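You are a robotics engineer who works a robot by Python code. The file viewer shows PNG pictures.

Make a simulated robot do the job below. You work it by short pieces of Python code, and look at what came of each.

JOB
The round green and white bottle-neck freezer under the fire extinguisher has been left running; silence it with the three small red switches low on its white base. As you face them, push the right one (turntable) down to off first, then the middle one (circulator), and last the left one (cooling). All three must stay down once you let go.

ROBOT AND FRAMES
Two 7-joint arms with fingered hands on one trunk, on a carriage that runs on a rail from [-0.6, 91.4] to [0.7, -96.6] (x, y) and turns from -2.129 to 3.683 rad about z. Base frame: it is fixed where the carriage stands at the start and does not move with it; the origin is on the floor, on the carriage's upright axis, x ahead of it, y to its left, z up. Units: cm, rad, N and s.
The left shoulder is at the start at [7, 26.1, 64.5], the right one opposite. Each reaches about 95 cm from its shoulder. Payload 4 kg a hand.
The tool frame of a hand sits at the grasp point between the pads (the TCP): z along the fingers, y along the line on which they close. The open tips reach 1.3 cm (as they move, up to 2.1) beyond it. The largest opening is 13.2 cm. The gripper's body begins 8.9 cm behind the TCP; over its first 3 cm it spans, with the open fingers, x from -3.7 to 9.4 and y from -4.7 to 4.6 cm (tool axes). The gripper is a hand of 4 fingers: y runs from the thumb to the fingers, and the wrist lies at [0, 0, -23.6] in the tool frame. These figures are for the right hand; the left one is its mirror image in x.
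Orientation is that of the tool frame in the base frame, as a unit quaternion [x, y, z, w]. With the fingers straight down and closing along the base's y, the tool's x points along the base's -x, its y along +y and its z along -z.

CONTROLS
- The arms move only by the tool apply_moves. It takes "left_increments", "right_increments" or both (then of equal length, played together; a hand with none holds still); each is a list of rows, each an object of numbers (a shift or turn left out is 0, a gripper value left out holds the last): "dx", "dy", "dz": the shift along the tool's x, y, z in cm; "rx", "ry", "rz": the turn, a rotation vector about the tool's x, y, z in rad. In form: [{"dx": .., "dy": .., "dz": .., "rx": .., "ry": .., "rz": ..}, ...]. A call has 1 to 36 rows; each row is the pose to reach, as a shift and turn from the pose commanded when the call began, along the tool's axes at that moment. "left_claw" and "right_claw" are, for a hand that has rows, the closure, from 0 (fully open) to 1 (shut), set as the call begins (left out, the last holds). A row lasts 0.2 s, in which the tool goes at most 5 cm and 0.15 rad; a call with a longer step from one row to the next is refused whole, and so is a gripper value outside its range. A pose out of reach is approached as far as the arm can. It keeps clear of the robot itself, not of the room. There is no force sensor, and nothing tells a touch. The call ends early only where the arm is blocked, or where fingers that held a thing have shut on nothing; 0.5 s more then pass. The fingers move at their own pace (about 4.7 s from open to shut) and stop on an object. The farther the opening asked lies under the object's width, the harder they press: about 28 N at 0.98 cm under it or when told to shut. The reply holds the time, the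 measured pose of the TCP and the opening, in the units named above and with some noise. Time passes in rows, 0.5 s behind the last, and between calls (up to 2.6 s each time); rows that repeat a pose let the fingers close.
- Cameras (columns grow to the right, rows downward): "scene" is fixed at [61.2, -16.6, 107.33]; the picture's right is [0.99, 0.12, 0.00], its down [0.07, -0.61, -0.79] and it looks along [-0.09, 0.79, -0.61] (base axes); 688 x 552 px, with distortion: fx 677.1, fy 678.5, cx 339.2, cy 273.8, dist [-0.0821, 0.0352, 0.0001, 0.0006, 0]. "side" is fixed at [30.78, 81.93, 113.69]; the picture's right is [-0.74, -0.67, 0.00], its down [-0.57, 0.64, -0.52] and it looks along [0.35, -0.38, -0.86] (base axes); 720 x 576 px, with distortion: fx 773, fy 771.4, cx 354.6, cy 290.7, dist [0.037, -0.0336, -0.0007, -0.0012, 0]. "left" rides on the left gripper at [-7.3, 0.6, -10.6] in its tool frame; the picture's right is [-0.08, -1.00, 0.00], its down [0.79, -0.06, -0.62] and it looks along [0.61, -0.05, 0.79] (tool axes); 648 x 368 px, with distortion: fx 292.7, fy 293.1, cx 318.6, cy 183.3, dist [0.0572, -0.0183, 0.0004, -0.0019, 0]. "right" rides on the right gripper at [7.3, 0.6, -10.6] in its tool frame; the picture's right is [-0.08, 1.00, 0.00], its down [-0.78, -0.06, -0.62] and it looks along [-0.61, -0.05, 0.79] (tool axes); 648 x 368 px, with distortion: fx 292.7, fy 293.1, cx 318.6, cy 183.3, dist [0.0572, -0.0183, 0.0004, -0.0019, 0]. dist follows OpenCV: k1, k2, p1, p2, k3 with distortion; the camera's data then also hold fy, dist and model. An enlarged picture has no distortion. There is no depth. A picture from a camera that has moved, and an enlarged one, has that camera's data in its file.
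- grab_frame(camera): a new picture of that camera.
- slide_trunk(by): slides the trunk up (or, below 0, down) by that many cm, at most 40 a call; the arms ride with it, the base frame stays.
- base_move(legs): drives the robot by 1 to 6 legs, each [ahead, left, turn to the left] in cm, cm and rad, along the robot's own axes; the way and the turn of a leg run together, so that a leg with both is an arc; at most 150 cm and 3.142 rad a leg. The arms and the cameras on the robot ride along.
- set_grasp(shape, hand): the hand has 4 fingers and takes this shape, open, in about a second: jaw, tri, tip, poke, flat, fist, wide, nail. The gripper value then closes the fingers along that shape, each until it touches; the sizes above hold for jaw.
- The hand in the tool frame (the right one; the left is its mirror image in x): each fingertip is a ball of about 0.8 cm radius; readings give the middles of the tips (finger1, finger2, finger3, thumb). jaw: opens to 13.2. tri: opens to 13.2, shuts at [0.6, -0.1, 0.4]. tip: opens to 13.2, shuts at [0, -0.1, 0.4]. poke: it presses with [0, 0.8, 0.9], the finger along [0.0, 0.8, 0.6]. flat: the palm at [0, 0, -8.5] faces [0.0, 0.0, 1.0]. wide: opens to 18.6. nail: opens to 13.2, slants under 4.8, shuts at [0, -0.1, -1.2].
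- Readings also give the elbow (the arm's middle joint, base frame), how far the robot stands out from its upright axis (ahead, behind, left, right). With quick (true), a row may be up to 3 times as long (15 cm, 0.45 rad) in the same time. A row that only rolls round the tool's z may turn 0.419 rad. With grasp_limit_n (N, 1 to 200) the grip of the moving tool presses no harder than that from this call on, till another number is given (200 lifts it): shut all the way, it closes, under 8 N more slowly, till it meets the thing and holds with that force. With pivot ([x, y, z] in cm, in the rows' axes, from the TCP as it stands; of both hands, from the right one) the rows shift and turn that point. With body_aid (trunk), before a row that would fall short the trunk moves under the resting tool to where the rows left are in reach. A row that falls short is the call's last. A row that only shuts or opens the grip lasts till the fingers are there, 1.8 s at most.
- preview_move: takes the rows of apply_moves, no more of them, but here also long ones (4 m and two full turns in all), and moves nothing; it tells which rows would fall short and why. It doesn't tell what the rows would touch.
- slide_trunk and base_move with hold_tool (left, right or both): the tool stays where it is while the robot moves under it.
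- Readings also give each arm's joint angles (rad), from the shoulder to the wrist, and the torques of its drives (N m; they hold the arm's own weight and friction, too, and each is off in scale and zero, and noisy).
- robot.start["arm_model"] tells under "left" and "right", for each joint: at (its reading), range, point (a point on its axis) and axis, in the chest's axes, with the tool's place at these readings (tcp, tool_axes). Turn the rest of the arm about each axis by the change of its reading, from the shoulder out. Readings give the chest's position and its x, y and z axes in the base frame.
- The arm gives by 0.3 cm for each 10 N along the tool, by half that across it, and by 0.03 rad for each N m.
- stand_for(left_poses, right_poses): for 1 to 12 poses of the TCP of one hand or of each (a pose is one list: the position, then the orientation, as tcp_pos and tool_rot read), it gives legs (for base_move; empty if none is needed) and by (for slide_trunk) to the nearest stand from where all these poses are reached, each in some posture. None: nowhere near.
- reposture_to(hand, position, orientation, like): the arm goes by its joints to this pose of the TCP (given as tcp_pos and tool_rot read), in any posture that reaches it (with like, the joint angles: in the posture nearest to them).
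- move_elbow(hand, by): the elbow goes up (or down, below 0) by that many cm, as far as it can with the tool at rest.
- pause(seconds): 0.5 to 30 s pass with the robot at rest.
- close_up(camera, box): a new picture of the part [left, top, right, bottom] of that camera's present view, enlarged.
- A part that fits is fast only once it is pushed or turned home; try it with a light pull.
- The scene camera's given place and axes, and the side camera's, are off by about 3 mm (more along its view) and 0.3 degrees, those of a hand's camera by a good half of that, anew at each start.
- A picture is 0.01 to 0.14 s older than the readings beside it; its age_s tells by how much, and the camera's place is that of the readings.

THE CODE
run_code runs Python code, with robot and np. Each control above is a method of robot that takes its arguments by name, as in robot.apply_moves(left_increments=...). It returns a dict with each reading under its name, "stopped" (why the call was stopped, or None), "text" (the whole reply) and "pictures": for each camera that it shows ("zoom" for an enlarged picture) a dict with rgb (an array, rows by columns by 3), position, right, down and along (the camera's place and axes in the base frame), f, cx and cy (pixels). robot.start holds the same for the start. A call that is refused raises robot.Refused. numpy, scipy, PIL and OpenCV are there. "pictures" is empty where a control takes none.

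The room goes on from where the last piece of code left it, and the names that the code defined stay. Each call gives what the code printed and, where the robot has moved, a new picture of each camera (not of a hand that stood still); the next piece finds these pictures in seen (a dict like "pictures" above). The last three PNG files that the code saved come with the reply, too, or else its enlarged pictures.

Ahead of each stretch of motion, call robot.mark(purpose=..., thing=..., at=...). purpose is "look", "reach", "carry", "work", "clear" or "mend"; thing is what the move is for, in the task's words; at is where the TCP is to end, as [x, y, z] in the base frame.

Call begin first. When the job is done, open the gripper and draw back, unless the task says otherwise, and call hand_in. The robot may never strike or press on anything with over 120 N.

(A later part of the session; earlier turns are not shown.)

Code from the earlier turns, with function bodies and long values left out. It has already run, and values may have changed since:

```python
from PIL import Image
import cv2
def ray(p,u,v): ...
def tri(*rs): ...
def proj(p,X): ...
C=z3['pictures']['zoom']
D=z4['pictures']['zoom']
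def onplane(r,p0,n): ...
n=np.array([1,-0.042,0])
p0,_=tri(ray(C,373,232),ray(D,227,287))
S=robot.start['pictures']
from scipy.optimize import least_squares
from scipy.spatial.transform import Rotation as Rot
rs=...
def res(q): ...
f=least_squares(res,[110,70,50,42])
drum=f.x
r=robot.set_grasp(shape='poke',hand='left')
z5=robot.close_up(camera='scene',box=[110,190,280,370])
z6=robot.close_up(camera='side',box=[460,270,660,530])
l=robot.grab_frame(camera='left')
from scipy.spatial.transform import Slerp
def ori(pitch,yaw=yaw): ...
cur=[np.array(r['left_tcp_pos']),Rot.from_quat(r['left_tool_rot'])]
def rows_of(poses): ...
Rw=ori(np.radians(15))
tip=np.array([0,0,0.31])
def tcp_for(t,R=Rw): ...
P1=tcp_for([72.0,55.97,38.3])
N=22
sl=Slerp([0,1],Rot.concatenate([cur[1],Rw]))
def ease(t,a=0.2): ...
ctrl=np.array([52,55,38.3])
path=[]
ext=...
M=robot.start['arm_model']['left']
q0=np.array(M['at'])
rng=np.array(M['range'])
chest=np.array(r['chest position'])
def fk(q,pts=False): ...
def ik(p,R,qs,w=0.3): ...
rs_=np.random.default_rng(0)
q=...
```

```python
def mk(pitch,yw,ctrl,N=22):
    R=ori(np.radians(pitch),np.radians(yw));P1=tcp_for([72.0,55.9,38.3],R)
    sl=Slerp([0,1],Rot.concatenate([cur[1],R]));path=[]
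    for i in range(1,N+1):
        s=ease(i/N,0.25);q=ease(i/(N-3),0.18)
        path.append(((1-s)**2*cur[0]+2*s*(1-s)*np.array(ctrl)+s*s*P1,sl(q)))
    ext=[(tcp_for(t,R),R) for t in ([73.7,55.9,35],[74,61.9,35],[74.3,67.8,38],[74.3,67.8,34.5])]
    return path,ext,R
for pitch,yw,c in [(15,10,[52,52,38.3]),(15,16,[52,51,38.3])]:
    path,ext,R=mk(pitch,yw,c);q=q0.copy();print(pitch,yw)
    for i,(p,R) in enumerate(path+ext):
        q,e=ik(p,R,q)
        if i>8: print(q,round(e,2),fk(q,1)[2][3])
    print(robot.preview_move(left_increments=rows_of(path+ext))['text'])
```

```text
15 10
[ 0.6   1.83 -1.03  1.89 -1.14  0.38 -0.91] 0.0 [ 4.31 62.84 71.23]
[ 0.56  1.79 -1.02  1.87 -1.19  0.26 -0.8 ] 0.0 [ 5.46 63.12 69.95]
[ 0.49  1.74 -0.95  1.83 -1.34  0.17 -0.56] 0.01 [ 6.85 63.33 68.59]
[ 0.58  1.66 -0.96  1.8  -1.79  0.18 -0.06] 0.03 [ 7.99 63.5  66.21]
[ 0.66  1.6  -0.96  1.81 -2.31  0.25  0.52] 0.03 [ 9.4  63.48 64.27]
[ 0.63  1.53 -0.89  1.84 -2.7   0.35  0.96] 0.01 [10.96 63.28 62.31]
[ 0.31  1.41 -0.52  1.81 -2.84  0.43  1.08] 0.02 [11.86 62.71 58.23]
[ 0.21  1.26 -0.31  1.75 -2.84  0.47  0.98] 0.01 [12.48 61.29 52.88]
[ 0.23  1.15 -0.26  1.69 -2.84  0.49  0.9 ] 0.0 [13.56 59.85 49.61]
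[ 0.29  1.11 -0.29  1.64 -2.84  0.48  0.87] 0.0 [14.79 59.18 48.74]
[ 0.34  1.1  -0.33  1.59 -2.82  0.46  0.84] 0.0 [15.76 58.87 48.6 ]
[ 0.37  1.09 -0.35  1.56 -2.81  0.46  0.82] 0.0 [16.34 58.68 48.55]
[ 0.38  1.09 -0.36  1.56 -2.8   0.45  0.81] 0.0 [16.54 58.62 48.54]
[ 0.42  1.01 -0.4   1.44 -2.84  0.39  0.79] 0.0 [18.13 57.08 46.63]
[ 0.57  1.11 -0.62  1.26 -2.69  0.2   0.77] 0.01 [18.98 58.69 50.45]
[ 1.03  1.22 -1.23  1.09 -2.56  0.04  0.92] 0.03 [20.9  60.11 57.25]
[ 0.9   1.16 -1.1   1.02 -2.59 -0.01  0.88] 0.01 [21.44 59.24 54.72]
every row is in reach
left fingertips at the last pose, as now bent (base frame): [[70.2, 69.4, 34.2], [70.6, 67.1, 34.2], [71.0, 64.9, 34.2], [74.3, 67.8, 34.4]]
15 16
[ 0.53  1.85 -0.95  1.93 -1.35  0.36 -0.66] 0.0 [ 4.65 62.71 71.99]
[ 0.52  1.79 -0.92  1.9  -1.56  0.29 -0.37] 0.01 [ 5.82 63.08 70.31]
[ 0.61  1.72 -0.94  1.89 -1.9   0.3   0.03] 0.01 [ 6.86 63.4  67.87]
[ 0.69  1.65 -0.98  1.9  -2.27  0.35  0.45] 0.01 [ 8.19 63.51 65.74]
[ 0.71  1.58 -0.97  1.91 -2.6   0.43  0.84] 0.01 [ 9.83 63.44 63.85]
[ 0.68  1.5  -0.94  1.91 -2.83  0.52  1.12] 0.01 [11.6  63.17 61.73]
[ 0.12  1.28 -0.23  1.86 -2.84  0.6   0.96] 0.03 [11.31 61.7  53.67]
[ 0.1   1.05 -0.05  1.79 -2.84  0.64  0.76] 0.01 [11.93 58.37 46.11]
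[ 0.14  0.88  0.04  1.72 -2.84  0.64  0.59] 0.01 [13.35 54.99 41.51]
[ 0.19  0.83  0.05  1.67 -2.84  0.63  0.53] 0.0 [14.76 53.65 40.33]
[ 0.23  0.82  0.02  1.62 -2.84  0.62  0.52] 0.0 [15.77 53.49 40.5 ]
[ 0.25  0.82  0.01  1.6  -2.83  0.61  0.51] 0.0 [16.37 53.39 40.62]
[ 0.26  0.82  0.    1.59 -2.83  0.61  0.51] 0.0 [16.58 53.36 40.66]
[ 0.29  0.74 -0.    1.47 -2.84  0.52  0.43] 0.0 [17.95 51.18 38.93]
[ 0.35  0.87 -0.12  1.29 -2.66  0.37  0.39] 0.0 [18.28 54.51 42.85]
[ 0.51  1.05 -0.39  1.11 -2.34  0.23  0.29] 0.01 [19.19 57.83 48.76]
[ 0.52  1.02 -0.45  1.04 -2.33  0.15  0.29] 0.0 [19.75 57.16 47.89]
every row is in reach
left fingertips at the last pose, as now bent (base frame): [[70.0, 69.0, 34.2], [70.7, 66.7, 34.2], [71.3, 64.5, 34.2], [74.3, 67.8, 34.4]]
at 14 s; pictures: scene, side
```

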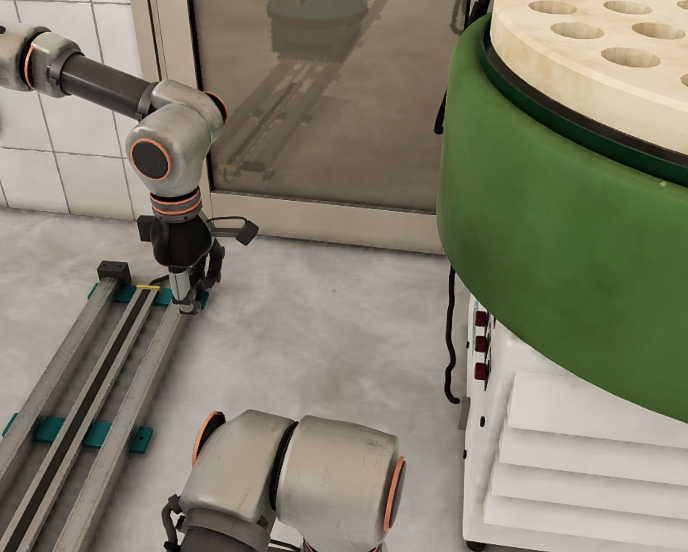

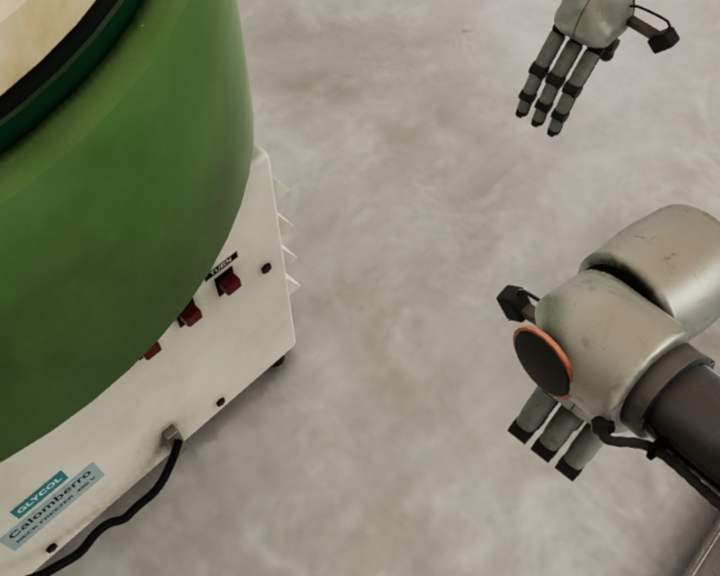

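```python
for pitch,yw in [(15,-2.4),(15,5),(10,5),(20,-10)]:
    R=ori(np.radians(pitch),np.radians(yw));P=tcp_for([72.0,55.9,38.3],R)
    for seed in ([0.6,1.2,-0.9,1.3,-1.2,-0.2,-0.8],[1.1,1.2,-1.6,1.3,-1.3,-0.3,-0.3]):
        q1,e=ik(P,R,np.array(seed),0.05);print(pitch,yw,q1,round(e,3),fk(q1,1)[2][3])
        path=[fk(q0+(q1-q0)*ease(i/22,.25)) for i in range(1,23)]
        ext=[(tcp_for(t,R),R) for t in ([73.7,55.9,35],[74,61.9,35],[74.3,67.8,38],[74.3,67.8,34.5])]
        q=q1
        for p,_ in ext:
            q,e=ik(p,R,q);print('   ',q)
        print(np.array([p for p,_ in path[4::2]]).T)
        print(robot.preview_move(left_increments=rows_of(path+ext))['text'].split('\n')[0])
```

```text
15 -2.4 [ 0.38  1.12 -0.58  1.33 -1.1   0.03 -0.86] 0.0 [15.97 58.96 48.92]
    [ 0.35  0.95 -0.44  1.21 -1.09  0.11 -1.04]
    [ 0.37  0.87 -0.27  1.03 -0.99  0.3  -1.3 ]
    [ 0.49  0.9  -0.25  0.85 -0.94  0.46 -1.38]
    [ 0.49  0.82 -0.2   0.77 -0.91  0.49 -1.51]
[[41.02 46.95 52.59 57.74 62.31 66.17 69.23 70.94 71.62]
 [48.74 48.19 48.18 48.77 49.96 51.63 53.58 55.08 55.82]
 [47.35 46.54 45.99 45.45 44.64 43.36 41.46 39.6  38.52]]
every row is in reach
15 -2.4 [ 1.21  1.28 -1.67  1.31 -1.62 -0.2   0.06] 0.001 [19.52 61.03 59.43]
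    [ 1.21  1.2  -1.72  1.19 -1.72 -0.25  0.19]
    [ 1.43  1.16 -2.01  1.02 -2.07 -0.33  0.68]
    [ 1.59  1.12 -2.23  0.86 -2.29 -0.43  1.03]
    [ 1.46  1.07 -2.17  0.77 -2.22 -0.49  0.98]
[[40.09 45.23 50.19 54.91 59.39 63.64 67.58 70.28 71.55]
 [52.09 54.07 55.85 57.2  57.97 58.06 57.46 56.57 55.99]
 [45.98 43.65 41.47 39.55 38.08 37.24 37.23 37.82 38.31]]
every row is in reach
15 5 [ 0.7   1.24 -1.14  1.45 -0.73 -0.32 -0.97] 0.0 [17.55 60.42 53.84]
    [ 0.63  1.13 -1.04  1.31 -0.89 -0.26 -0.88]
    [ 0.4   0.98 -0.51  1.13 -0.91  0.02 -1.14]
    [ 0.46  0.98 -0.43  0.98 -0.87  0.19 -1.25]
    [ 0.44  0.88 -0.32  0.91 -0.84  0.23 -1.4 ]
[[40.53 46.28 51.89 57.11 61.77 65.77 68.98 70.84 71.61]
 [48.04 47.24 47.28 48.15 49.69 51.64 53.69 55.13 55.79]
 [47.03 46.19 45.66 45.08 44.18 42.8  40.95 39.35 38.49]]
every row is in reach
15 5 [ 1.17  1.27 -1.74  1.43 -0.88 -0.39 -0.63] 0.0 [19.54 60.89 58.56]
    [ 1.11  1.19 -1.71  1.29 -1.02 -0.38 -0.48]
    [ 1.26  1.19 -1.83  1.09 -1.54 -0.28  0.12]
    [ 1.56  1.16 -2.17  0.95 -1.96 -0.3   0.69]
    [ 1.45  1.11 -2.14  0.87 -1.9  -0.37  0.66]
[[39.98 45.34 50.64 55.65 60.26 64.42 68.07 70.46 71.57]
 [49.29 49.37 49.95 50.9  52.07 53.33 54.56 55.42 55.82]
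 [46.3  44.6  43.11 41.67 40.28 39.06 38.3  38.2  38.35]]
every row is in reach
10 5 [ 0.54  1.19 -0.93  1.39 -1.02 -0.31 -0.76] 0.0 [17.   59.77 51.48]
    [ 0.55  1.09 -0.9   1.25 -1.26 -0.26 -0.58]
    [ 0.85  1.17 -1.23  1.07 -1.81 -0.25  0.15]
    [ 1.18  1.2  -1.57  0.95 -2.19 -0.27  0.67]
    [ 1.1   1.14 -1.55  0.86 -2.16 -0.34  0.65]
[[41.08 47.11 52.85 58.06 62.61 66.39 69.34 70.97 71.62]
 [48.74 48.33 48.57 49.43 50.78 52.44 54.14 55.29 55.81]
 [46.87 45.79 45.02 44.29 43.39 42.16 40.57 39.19 38.45]]
every row is in reach
10 5 [ 1.07  1.26 -1.64  1.39 -1.06 -0.45 -0.48] 0.0 [19.52 60.66 57.35]
    [ 1.04  1.17 -1.64  1.25 -1.18 -0.45 -0.35]
    [ 1.16  1.17 -1.75  1.06 -1.56 -0.39  0.11]
    [ 1.38  1.17 -1.95  0.93 -1.91 -0.37  0.56]
    [ 1.29  1.12 -1.94  0.84 -1.88 -0.44  0.57]
[[40.4  45.98 51.37 56.35 60.85 64.85 68.31 70.55 71.57]
 [49.85 50.35 51.25 52.39 53.57 54.62 55.41 55.77 55.87]
 [46.14 44.26 42.61 41.07 39.68 38.58 38.02 38.09 38.32]]
every row is in reach
20 -10 [ 0.43  1.13 -0.59  1.27 -0.93  0.24 -1.06] 0.0 [16.66 59.08 49.6 ]
    [ 0.44  1.01 -0.55  1.15 -0.92  0.28 -1.18]
    [ 0.49  0.96 -0.47  0.94 -0.83  0.46 -1.36]
    [ 0.65  0.96 -0.5   0.71 -0.81  0.64 -1.44]
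    [ 0.65  0.9  -0.47  0.62 -0.78  0.66 -1.55]
[[40.55 46.16 51.57 56.63 61.23 65.29 68.68 70.74 71.61]
 [48.73 48.22 48.25 48.89 50.09 51.75 53.68 55.14 55.86]
 [47.7  47.1  46.68 46.17 45.33 43.92 41.82 39.76 38.56]]
every row is in reach
20 -10 [ 1.89  1.14 -2.53  1.25 -2.03 -0.31  0.74] 0.001 [23.95 59.35 67.4 ]
    [ 1.74  1.07 -2.47  1.13 -1.97 -0.38  0.72]
    [ 1.71  1.02 -2.55  0.92 -2.14 -0.52  0.99]
    [ 1.7   0.99 -2.55  0.71 -2.35 -0.63  1.27]
    [ 1.56  0.96 -2.48  0.61 -2.3  -0.68  1.24]
[[39.7  44.64 49.68 54.73 59.69 64.32 68.3  70.66 71.61]
 [53.58 55.94 57.23 57.5  57.08 56.4  55.88 55.81 55.93]
 [44.14 39.93 36.04 33.09 31.58 31.82 33.88 36.53 38.18]]
every row is in reach
at 20 s; pictures: scene, side
```

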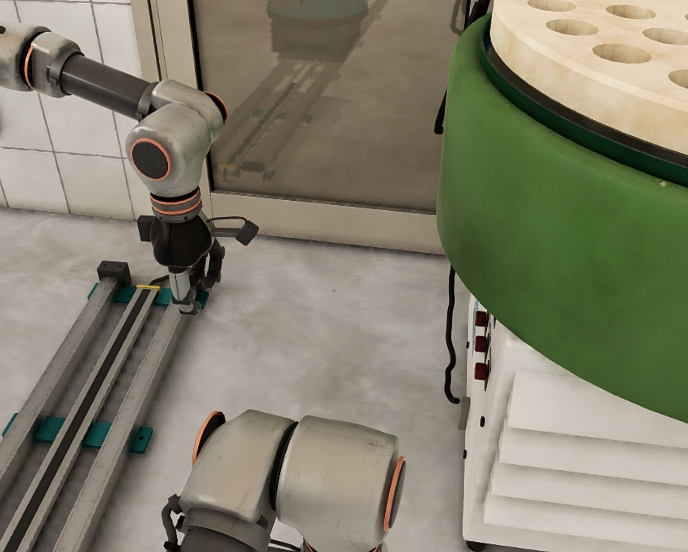

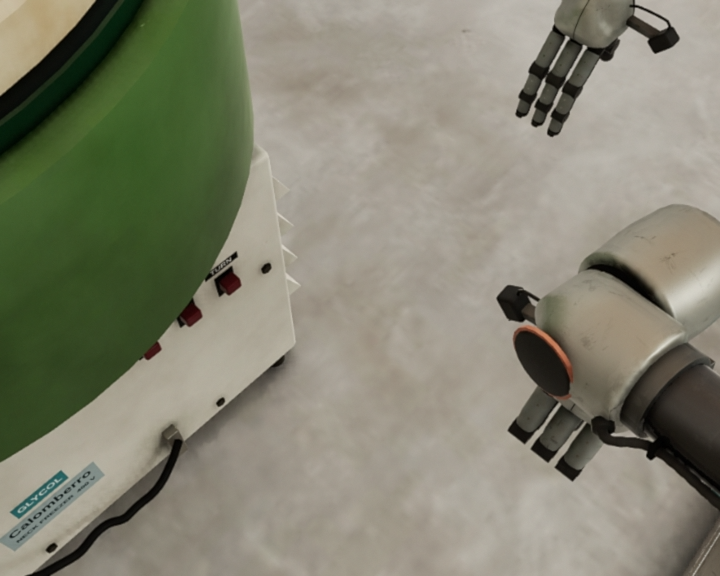

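```python
Rw=ori(np.radians(15),np.radians(5));P=tcp_for([72.3,55.8,38.0],Rw)
q1,e=ik(P,Rw,np.array([1.1,1.2,-1.6,1.3,-1.3,-0.3,-0.3]),0.05)
N=20
path=[fk(q0+(q1-q0)*ease(i/N,.22)) for i in range(1,N+1)];path[-1]=(P,Rw)
box=np.array([[x,y,z] for x in(-9.6,4) for y in(-4.8,4.8) for z in(-8.5,-14)]+[[x,y,-3] for x in(-4,4) for y in(-4.6,6.8)])
def clear(p,R):
    X=p+R.apply(box);dr=np.linalg.norm(X[:,:2]-drum[:2],axis=1)-drum[3];dz=drum[2]-X[:,2]
    return np.min(np.hypot(np.maximum(dr,0),np.maximum(dz,0)))
cl=[clear(*a) for a in path];print(np.array(cl))
pv=robot.preview_move(left_increments=rows_of(path))['text'];print(pv)
def go(path):
    global r
    r=robot.apply_moves(left_increments=rows_of(path))
    if r['stopped'] is None: cur[0],cur[1]=path[-1]
    Rm=Rot.from_quat(r['left_tool_rot'])
    print('stopped',r['stopped'],'tcp',r['left_tcp_pos'],'aim',path[-1][0],'rot err',(Rm.inv()*path[-1][1]).magnitude())
    print('tip',np.array(r['left_tcp_pos'])+Rm.apply(r['left_fingertips'][3]),r['left_fingertips'][3],r['left_joint angles'],r['left_joint torques'])
if min(cl)>2.5 and pv.startswith('every'):
    robot.mark(purpose='reach',thing='right red switch (turntable)',at=P.tolist())
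    go(path)
```

```text
[25.77 25.16 24.17 22.83 21.24 19.46 17.15 15.01 13.07 11.33  9.78  8.42
  7.24  6.39  5.91  5.7   5.63  5.59  5.55  5.54]
every row is in reach
left fingertips at the last pose, as now bent (base frame): [[68.3, 57.7, 37.8], [68.5, 55.5, 37.8], [68.7, 53.2, 37.8], [72.3, 55.8, 37.9]]
Traceback (most recent call last):
  File "code9", line 21, in <module>
    go(path)
    ~~^^^^^^
  File "code9", line 14, in go
    r=robot.apply_moves(left_increments=rows_of(path))
Refused: row 5 steps farther than a row can; nothing moved
at 23 s; pictures: scene, side
```

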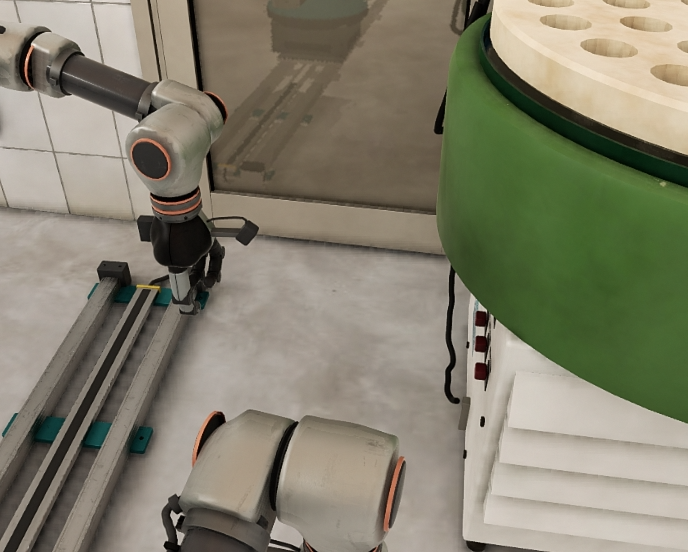

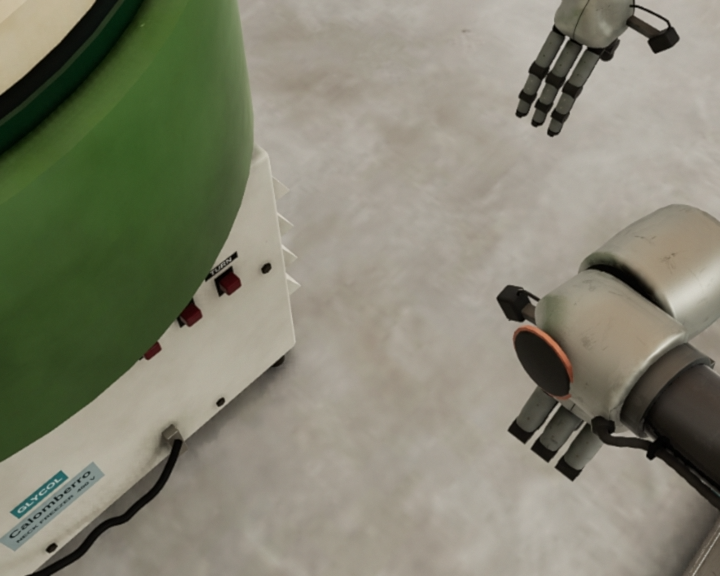

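```python
for N in range(22,34):
    path=[fk(q0+(q1-q0)*ease(i/N,.2)) for i in range(1,N+1)];path[-1]=(P,Rw)
    st=max((a[1].inv()*b[1]).magnitude() for a,b in zip(path,path[1:]))
    if st<0.14: break
print(N,st)
pv=robot.preview_move(left_increments=rows_of(path))['text'];print(pv)
if pv.startswith('every'):
    robot.mark(purpose='reach',thing='right red switch (turntable)',at=P.tolist())
    go(path)
def look():
    global Z
    Z={}
    for k,b in [('scene',[420,290,520,400]),('side',[150,240,300,380]),('left',[230,70,410,220])]:
        p=robot.close_up(camera=k,box=b)['pictures']['zoom'];Z[k]=p
        im=np.ascontiguousarray((255*(p['rgb']/255.)**0.65).astype(np.uint8))
        t=np.array(r['left_tcp_pos'])+Rot.from_quat(r['left_tool_rot']).apply(r['left_fingertips'][3])
        u=proj(p,t);rad=0.8*p['f']/((t-p['position'])@p['along'])
        cv2.circle(im,tuple(int(a) for a in u),int(rad),(0,255,255),1)
        print(k,u,rad)
        Image.fromarray(im).save('z_'+k+'.png')
look()
```

```text
23 0.13410311759826654
every row is in reach
left fingertips at the last pose, as now bent (base frame): [[68.3, 57.7, 37.8], [68.5, 55.5, 37.8], [68.7, 53.2, 37.8], [72.3, 55.8, 37.9]]
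stopped None tcp [71.96, 55.75, 38.04] aim [72.   55.77 38.08] rot err 0.004764488221910977
tip [72.21 55.83 37.96] [-0.06, 0.01, 0.27] [0.412, 1.117, -0.424, 1.459, -2.564, 0.291, 0.599] [13.03, 12.42, 14.01, 5.53, 0.46, -0.59, -0.13]
scene [351.32 325.51] 27.240994761131848
side [417.15 165.04] 28.613889464341604
left [319.13 226.41] 44.630995078651566
at 32 s; pictures: scene, left, side, z_scene.png, z_side.png, z_left.png
```

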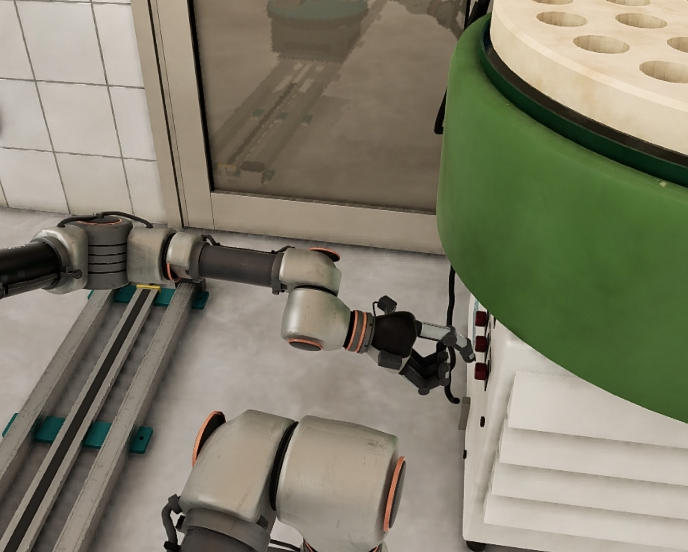

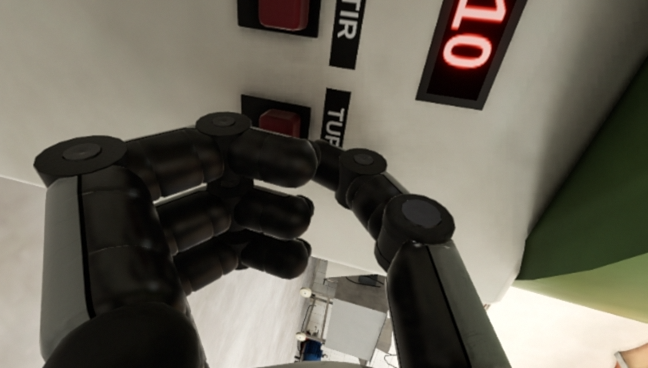

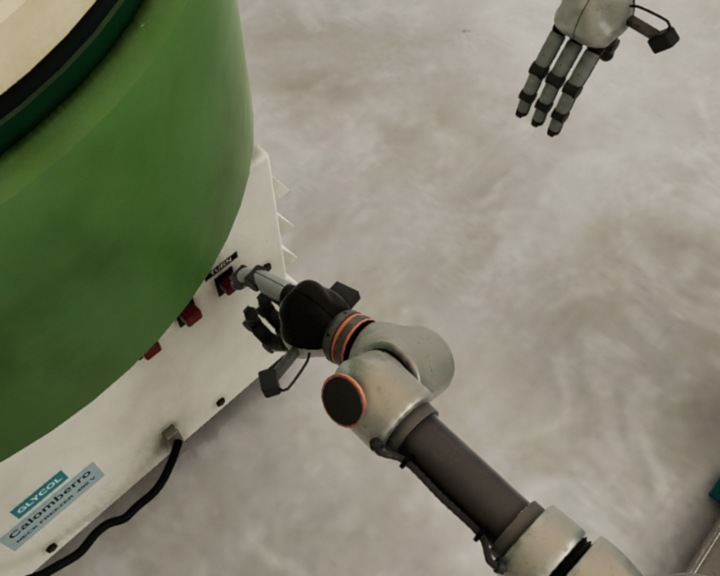

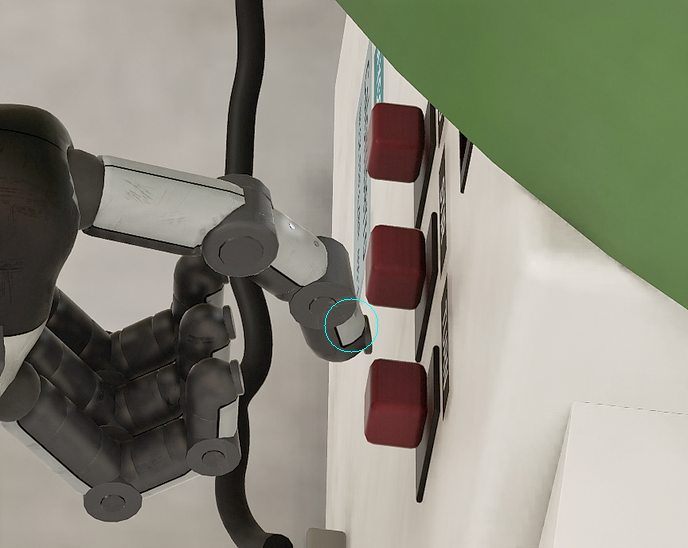

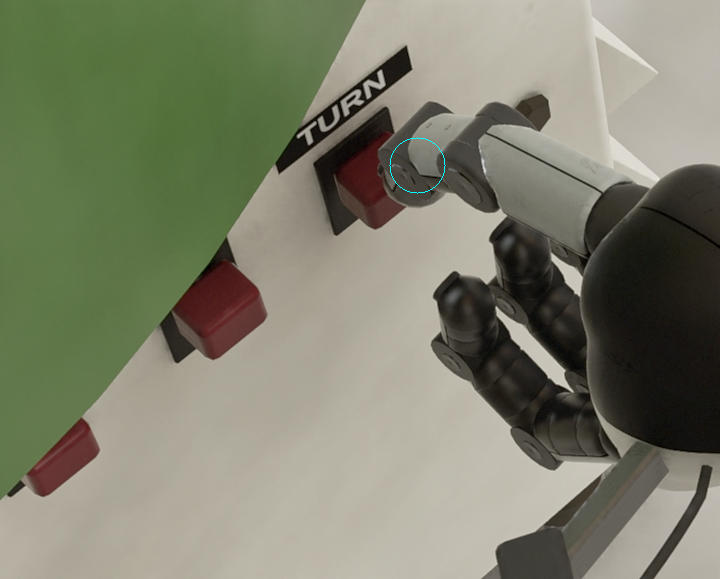

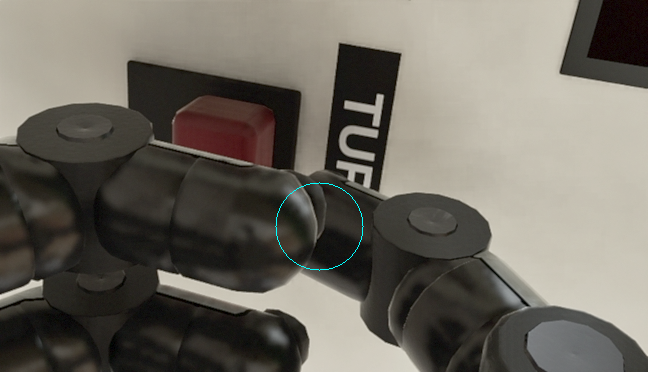

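```python
t=np.array(r['left_tcp_pos'])+Rot.from_quat(r['left_tool_rot']).apply(r['left_fingertips'][3])
ts,e=tri(ray(Z['scene'],335,334),ray(Z['side'],413,179));print(ts,e,'offset',t-ts)
Rm=Rot.from_quat(r['left_tool_rot'])
for i in range(3):
    f_=np.array(r['left_tcp_pos'])+Rm.apply(r['left_fingertips'][i]);print(f_,proj(Z['scene'],f_),proj(Z['side'],f_))
print('f1 seen',tri(ray(Z['scene'],201,281),ray(Z['side'],465,304)))
print('f2 seen',tri(ray(Z['scene'],206,331),ray(Z['side'],520,252)))
L=Z['left']
print('plate top +y',tri(ray(L,301,91),ray(C,373,232)),tri(ray(L,301,91),ray(D,227,287)))
print('plate bot +y',tri(ray(L,128,61),ray(D,270,430)))
print('label top +y',tri(ray(L,402,53),ray(D,150,265)),'label bot +y',tri(ray(L,339,43),ray(D,158,307)))
Lf=seen['left']
for dx in (0,0.3,0.6):
    pp=p0+[dx,0,0]
    print(dx,onplane(ray(L,301,91),pp,n),onplane(ray(L,128,61),pp,n),onplane(ray(Lf,318,38),pp,n),onplane(ray(Lf,238,26),pp,n))
```

```text
[71.99 56.04 37.5 ] [0.20770288636335738, 0.2077028863633724] offset [ 0.22 -0.21  0.46]
[68.37 57.79 37.82] [218.5  272.73] [462.97 292.83]
[68.45 55.5  37.85] [221.9  325.68] [520.68 236.92]
[68.7  53.17 37.86] [231.39 382.64] [573.84 178.24]
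f1 seen (array([68.05, 57.85, 37.47]), [0.1825628683371519, 0.18256286833713087])
f2 seen (array([68.15, 55.69, 37.48]), [0.14116870838256218, 0.1411687083825776])
plate top +y (array([75.06, 57.06, 36.51]), [0.22380230474264362, 0.22380230474267332]) (array([75.11, 57.27, 36.67]), [0.06543228626275986, 0.06543228626275926])
plate bot +y (array([74.98, 57.31, 32.91]), [0.08769304568894548, 0.08769304568892225])
label top +y (array([75.07, 58.37, 38.6 ]), [0.05495351447443421, 0.05495351447444165]) label bot +y (array([75.22, 58.34, 37.33]), [0.07996457387151824, 0.07996457387152453])
0 [75.17 57.18 36.66] [75.17 57.15 32.81] [75.3  60.32 36.7 ] [75.3  60.31 32.8 ]
0.3 [75.47 57.08 36.59] [75.46 57.04 32.65] [75.6  60.28 36.63] [75.6  60.27 32.64]
0.6 [75.76 56.97 36.51] [75.76 56.94 32.5 ] [75.9  60.24 36.55] [75.9  60.23 32.49]
at 32 s; pictures: none, as the robot has not moved
```

```python
sw=[np.array([74.0,55.72]),np.array([74.25,61.70]),np.array([74.5,67.67])]
def tp(L_): return [(tcp_for(t,Rw),Rw) for t in L_]
x,y=sw[0]
path=tp([[72.9,55.77,38.0],[73.6,55.74,37.95],[x,y,37.7],[x,y,37.3],[x,y,36.85],[x,y,36.4],[x,y,35.95],[x,y,35.6]])
robot.mark(purpose='work',thing='right red switch (turntable)',at=path[-1][0].tolist())
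go(path);look()
```

```text
stopped None tcp [73.6, 55.6, 35.65] aim [73.7  55.69 35.68] rot err 0.005988220825292135
tip [73.95 55.58 35.59] [0.05, -0.03, 0.35] [0.449, 1.042, -0.449, 1.349, -2.496, 0.239, 0.466] [13.96, 12.52, 12.11, 5.68, 0.53, -0.53, -0.15]
scene [401.24 393.67] 26.942998172611322
side [392.39 168.74] 27.764501254545078
left [317.88 236.98] 44.25243202462897
at 35 s; pictures: scene, left, side, z_scene.png, z_side.png, z_left.png
```

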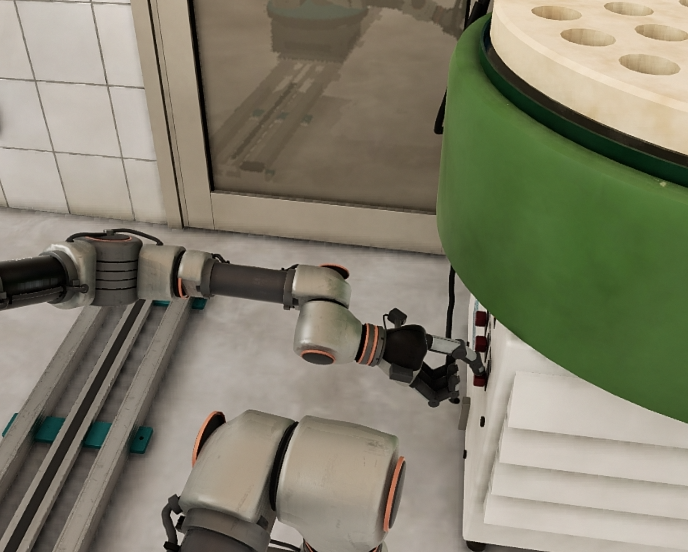

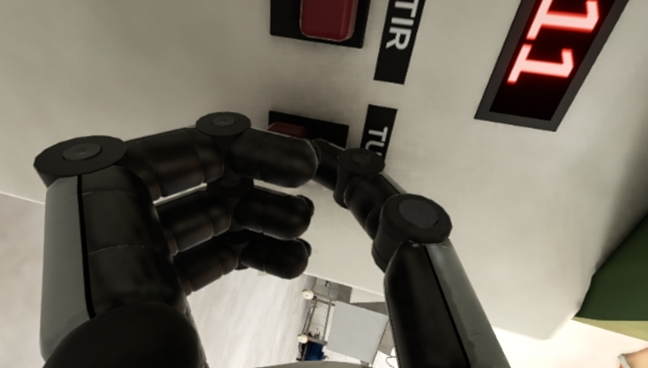

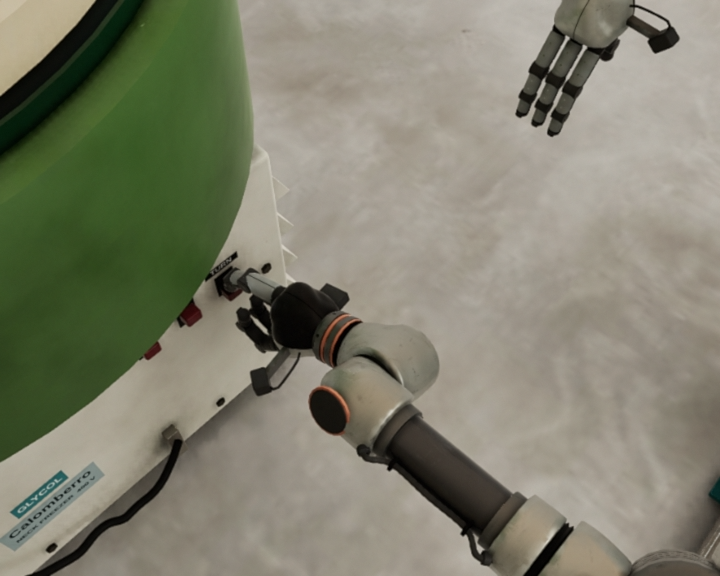

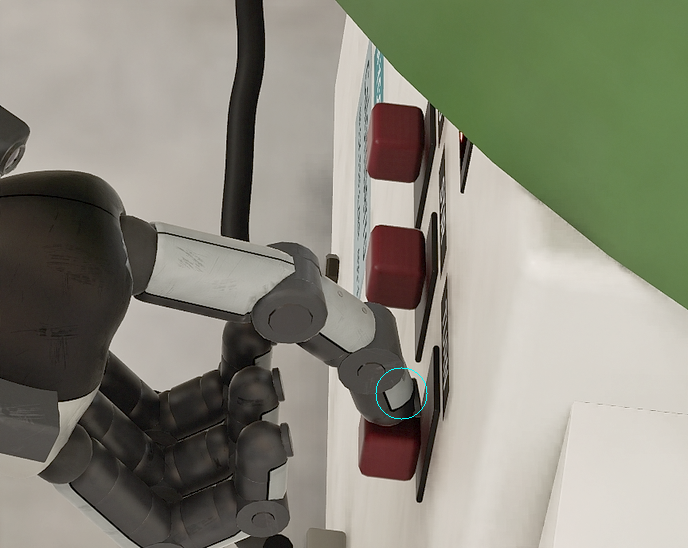

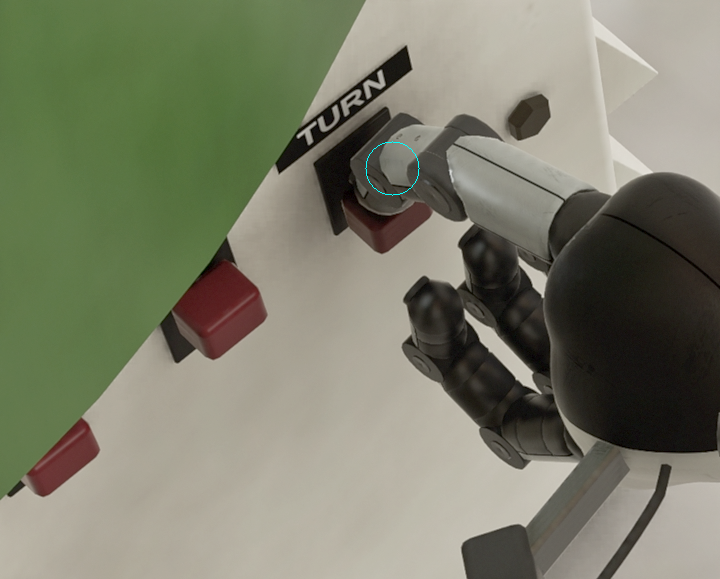

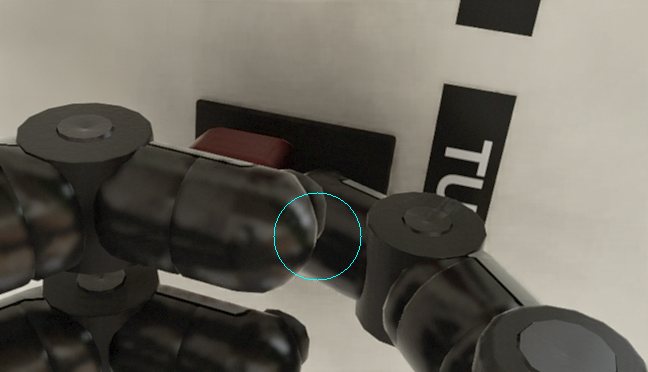

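```python
a=onplane(ray(Z['scene'],392,446),[0,54.85,0],[0,1,0]);b=onplane(ray(Z['scene'],386,479),[0,54.85,0],[0,1,0]);print(a,b,b-a)
ims=[robot.close_up(camera='scene',box=[490,0,688,130])['pictures']['zoom']['rgb'] for _ in range(4)]
Image.fromarray(np.hstack([ims[0],ims[-1]])).save('tt.png')
```

```text
[73.83 54.85 34.11] [73.83 54.85 32.69] [ 0.    0.   -1.42]
at 35 s; pictures: tt.png
```

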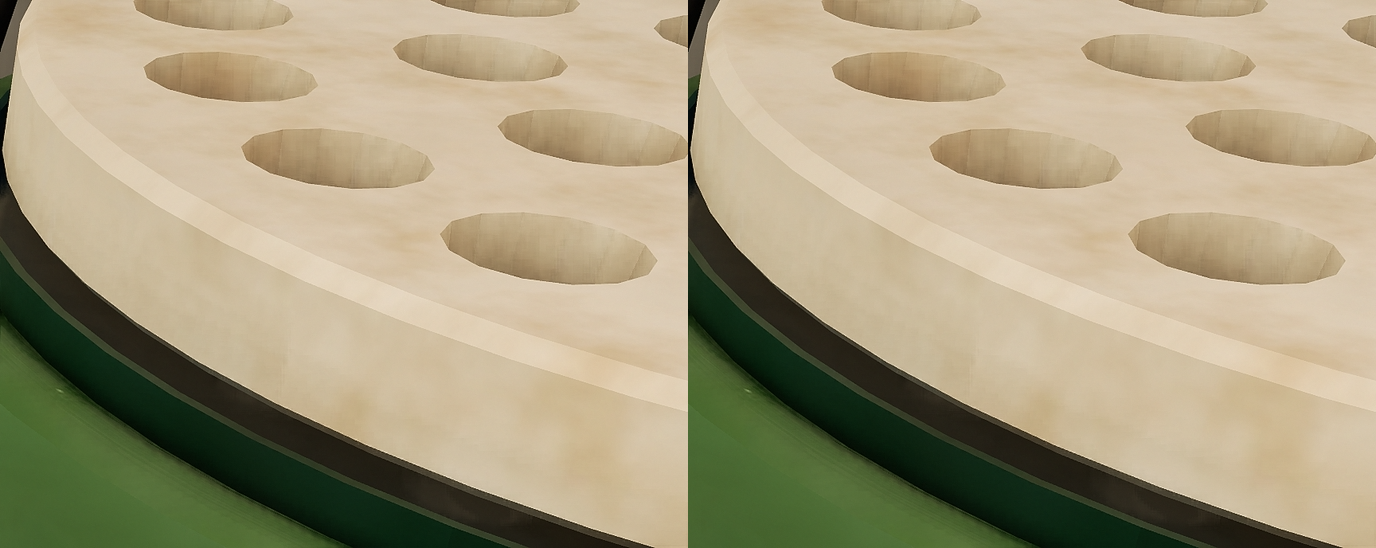

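```python
def hop(a,b):
    return tp([[a[0]-.08,a[1],36.3],[a[0]-.2,a[1]+.5,37.3],[a[0]-.2,a[1]+1.7,38.0],[a[0]-.1,a[1]+3.3,38.3],[b[0]-.2,b[1]-1.2,38.3],[b[0]-.08,b[1]-.3,38.1],[b[0],b[1],37.75]])
path=hop(sw[0],sw[1])
robot.mark(purpose='reach',thing='middle red switch (circulator)',at=path[-1][0].tolist())
go(path);look()
```

```text
stopped None tcp [73.93, 61.67, 37.71] aim [73.95 61.67 37.83] rot err 0.004582060695079094
tip [74.28 61.65 37.65] [0.05, -0.03, 0.35] [0.862, 1.211, -1.087, 1.166, -2.101, -0.003, 0.386] [14.58, 10.22, 13.79, 2.19, 0.68, -0.64, -0.08]
scene [410.73 205.61] 26.0281670840103
side [213.41 261.52] 29.02108979981878
left [320.93 227.63] 44.28412936818091
at 36 s; pictures: scene, left, side, z_scene.png, z_side.png, z_left.png
```

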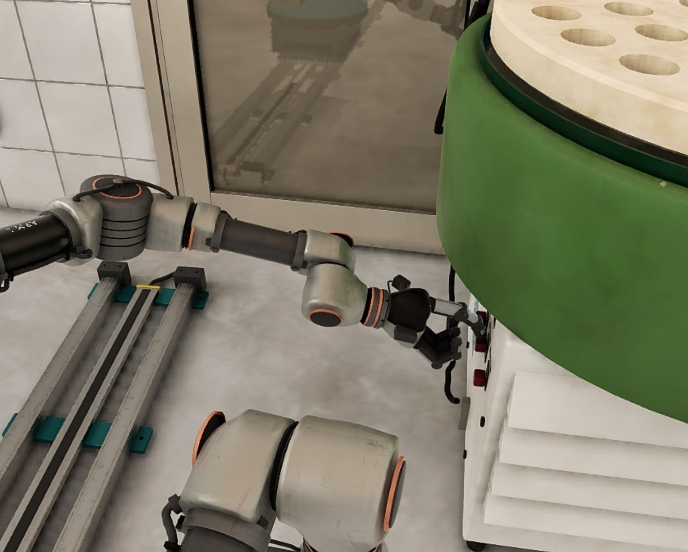

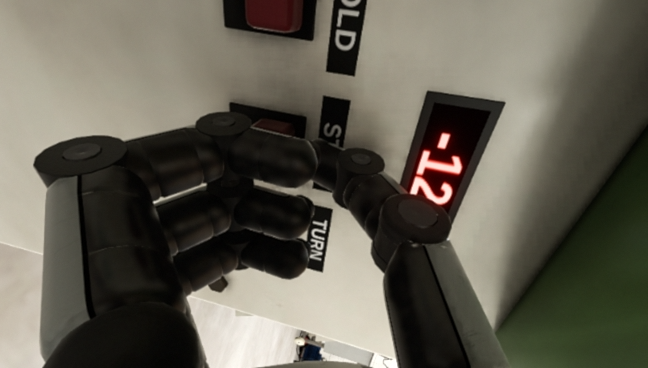

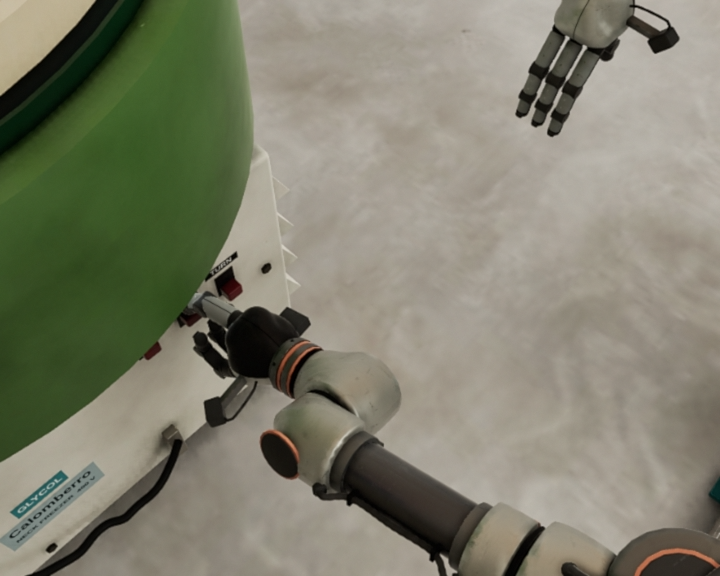

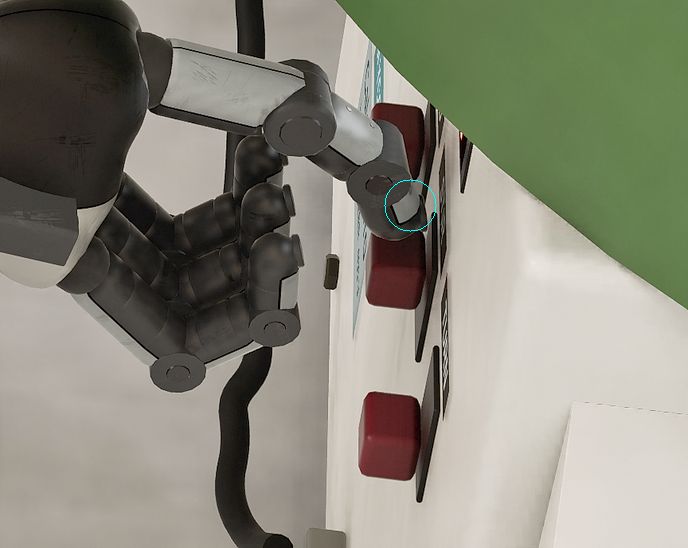

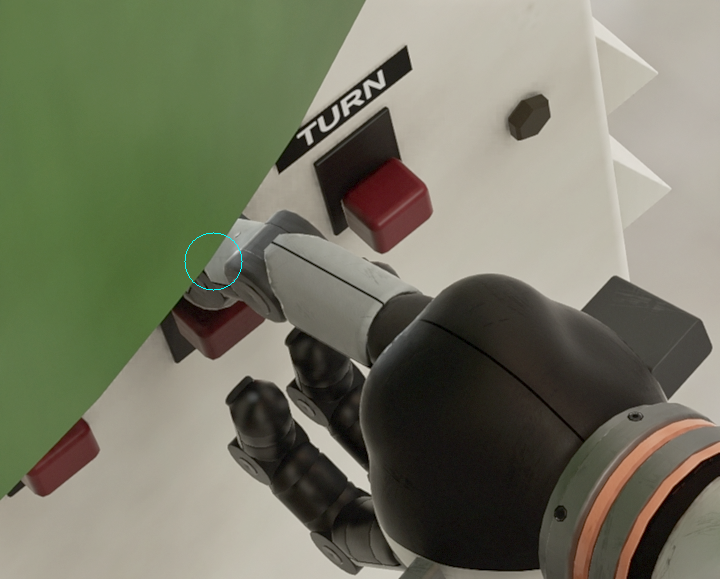

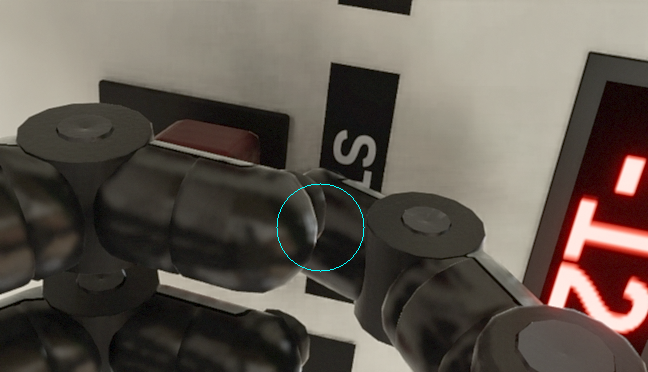

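```python
def push(a): return tp([[a[0],a[1],z] for z in (37.35,36.9,36.4,35.95,35.6)])
path=push(sw[1])
robot.mark(purpose='work',thing='middle red switch (circulator)',at=path[-1][0].tolist())
go(path);look()
```

```text
stopped None tcp [73.99, 61.62, 35.74] aim [73.95 61.67 35.68] rot err 0.005988220825292135
tip [74.34 61.6  35.68] [0.05, -0.03, 0.35] [0.836, 1.182, -1.091, 1.126, -2.107, -0.042, 0.382] [13.46, 9.73, 12.23, 1.42, 0.62, -0.49, -0.19]
scene [404.48 253.82] 25.739009451714455
side [226.13 294.36] 28.461894549947065
left [329.83 222.79] 44.65850040056588
at 37 s; pictures: scene, left, side, z_scene.png, z_side.png, z_left.png
```

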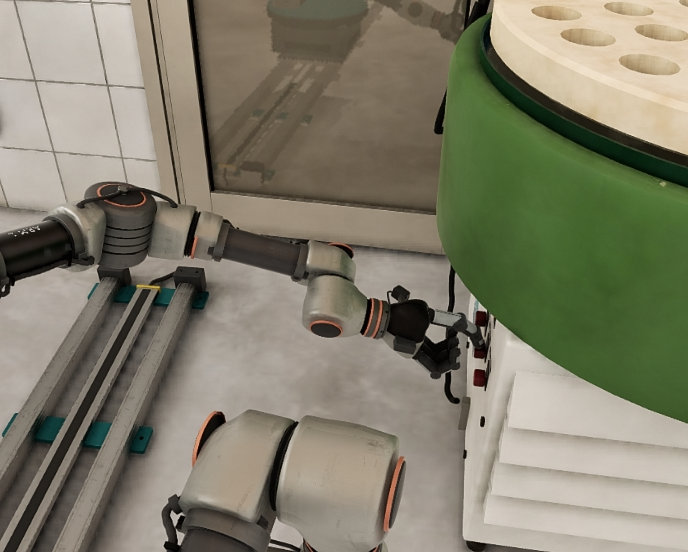

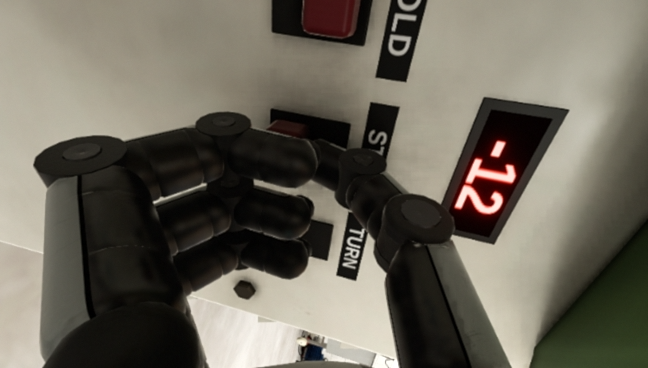

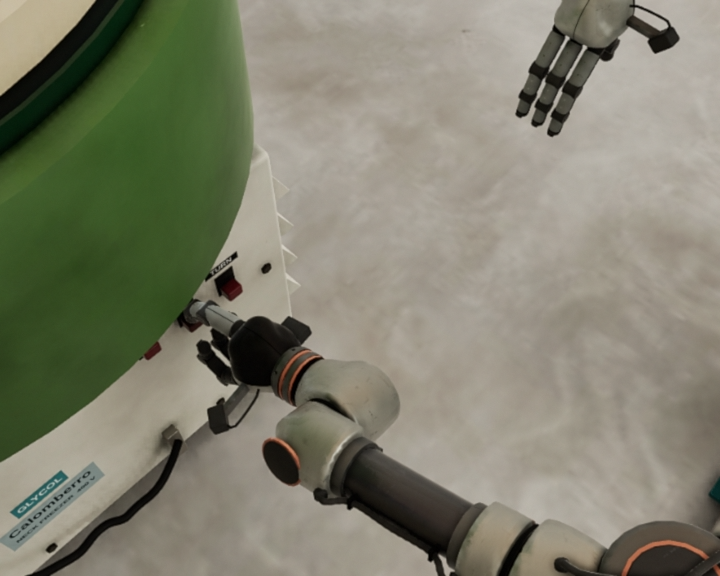

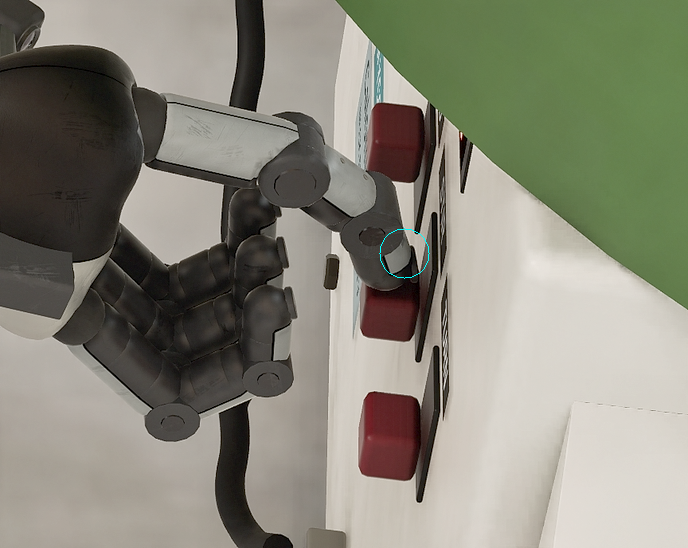

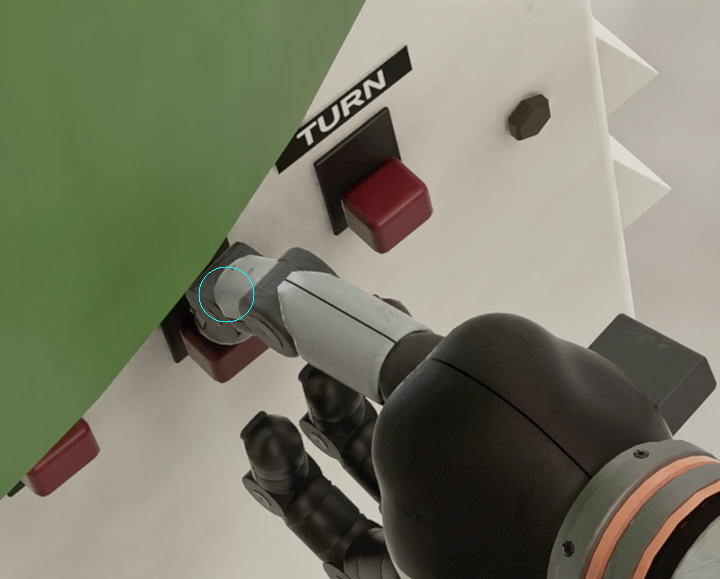

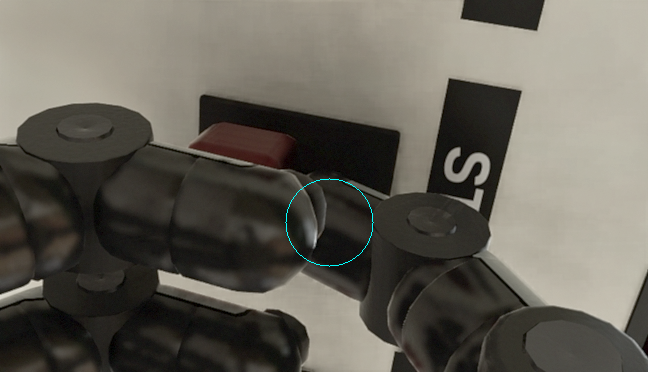

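```python
path=hop(sw[1],sw[2])
print(min(clear(*a) for a in path))
pv=robot.preview_move(left_increments=rows_of(path+push(sw[2])))['text'];print(pv)
if pv.startswith('every'):
    robot.mark(purpose='reach',thing='left red switch (cooling)',at=path[-1][0].tolist())
    go(path);look()
```

```text
4.116633027996312
every row is in reach
left fingertips at the last pose, as now bent (base frame): [[70.5, 69.6, 35.3], [70.7, 67.3, 35.3], [70.9, 65.0, 35.4], [74.6, 67.7, 35.5]]
stopped None tcp [74.21, 67.74, 37.62] aim [74.2  67.64 37.83] rot err 0.0024642031693922345
tip [74.56 67.72 37.56] [0.05, -0.03, 0.35] [1.347, 1.197, -1.759, 0.983, -2.323, -0.183, 0.864] [15.66, 3.56, 12.11, -1.4, 0.63, -0.46, -0.17]
scene [409.18  81.42] 24.86580982241204
side [ 37.44 402.23] 29.750456101234565
left [320.35 219.3 ] 44.576030847964994
at 39 s; pictures: scene, left, side, z_scene.png, z_side.png, z_left.png
```

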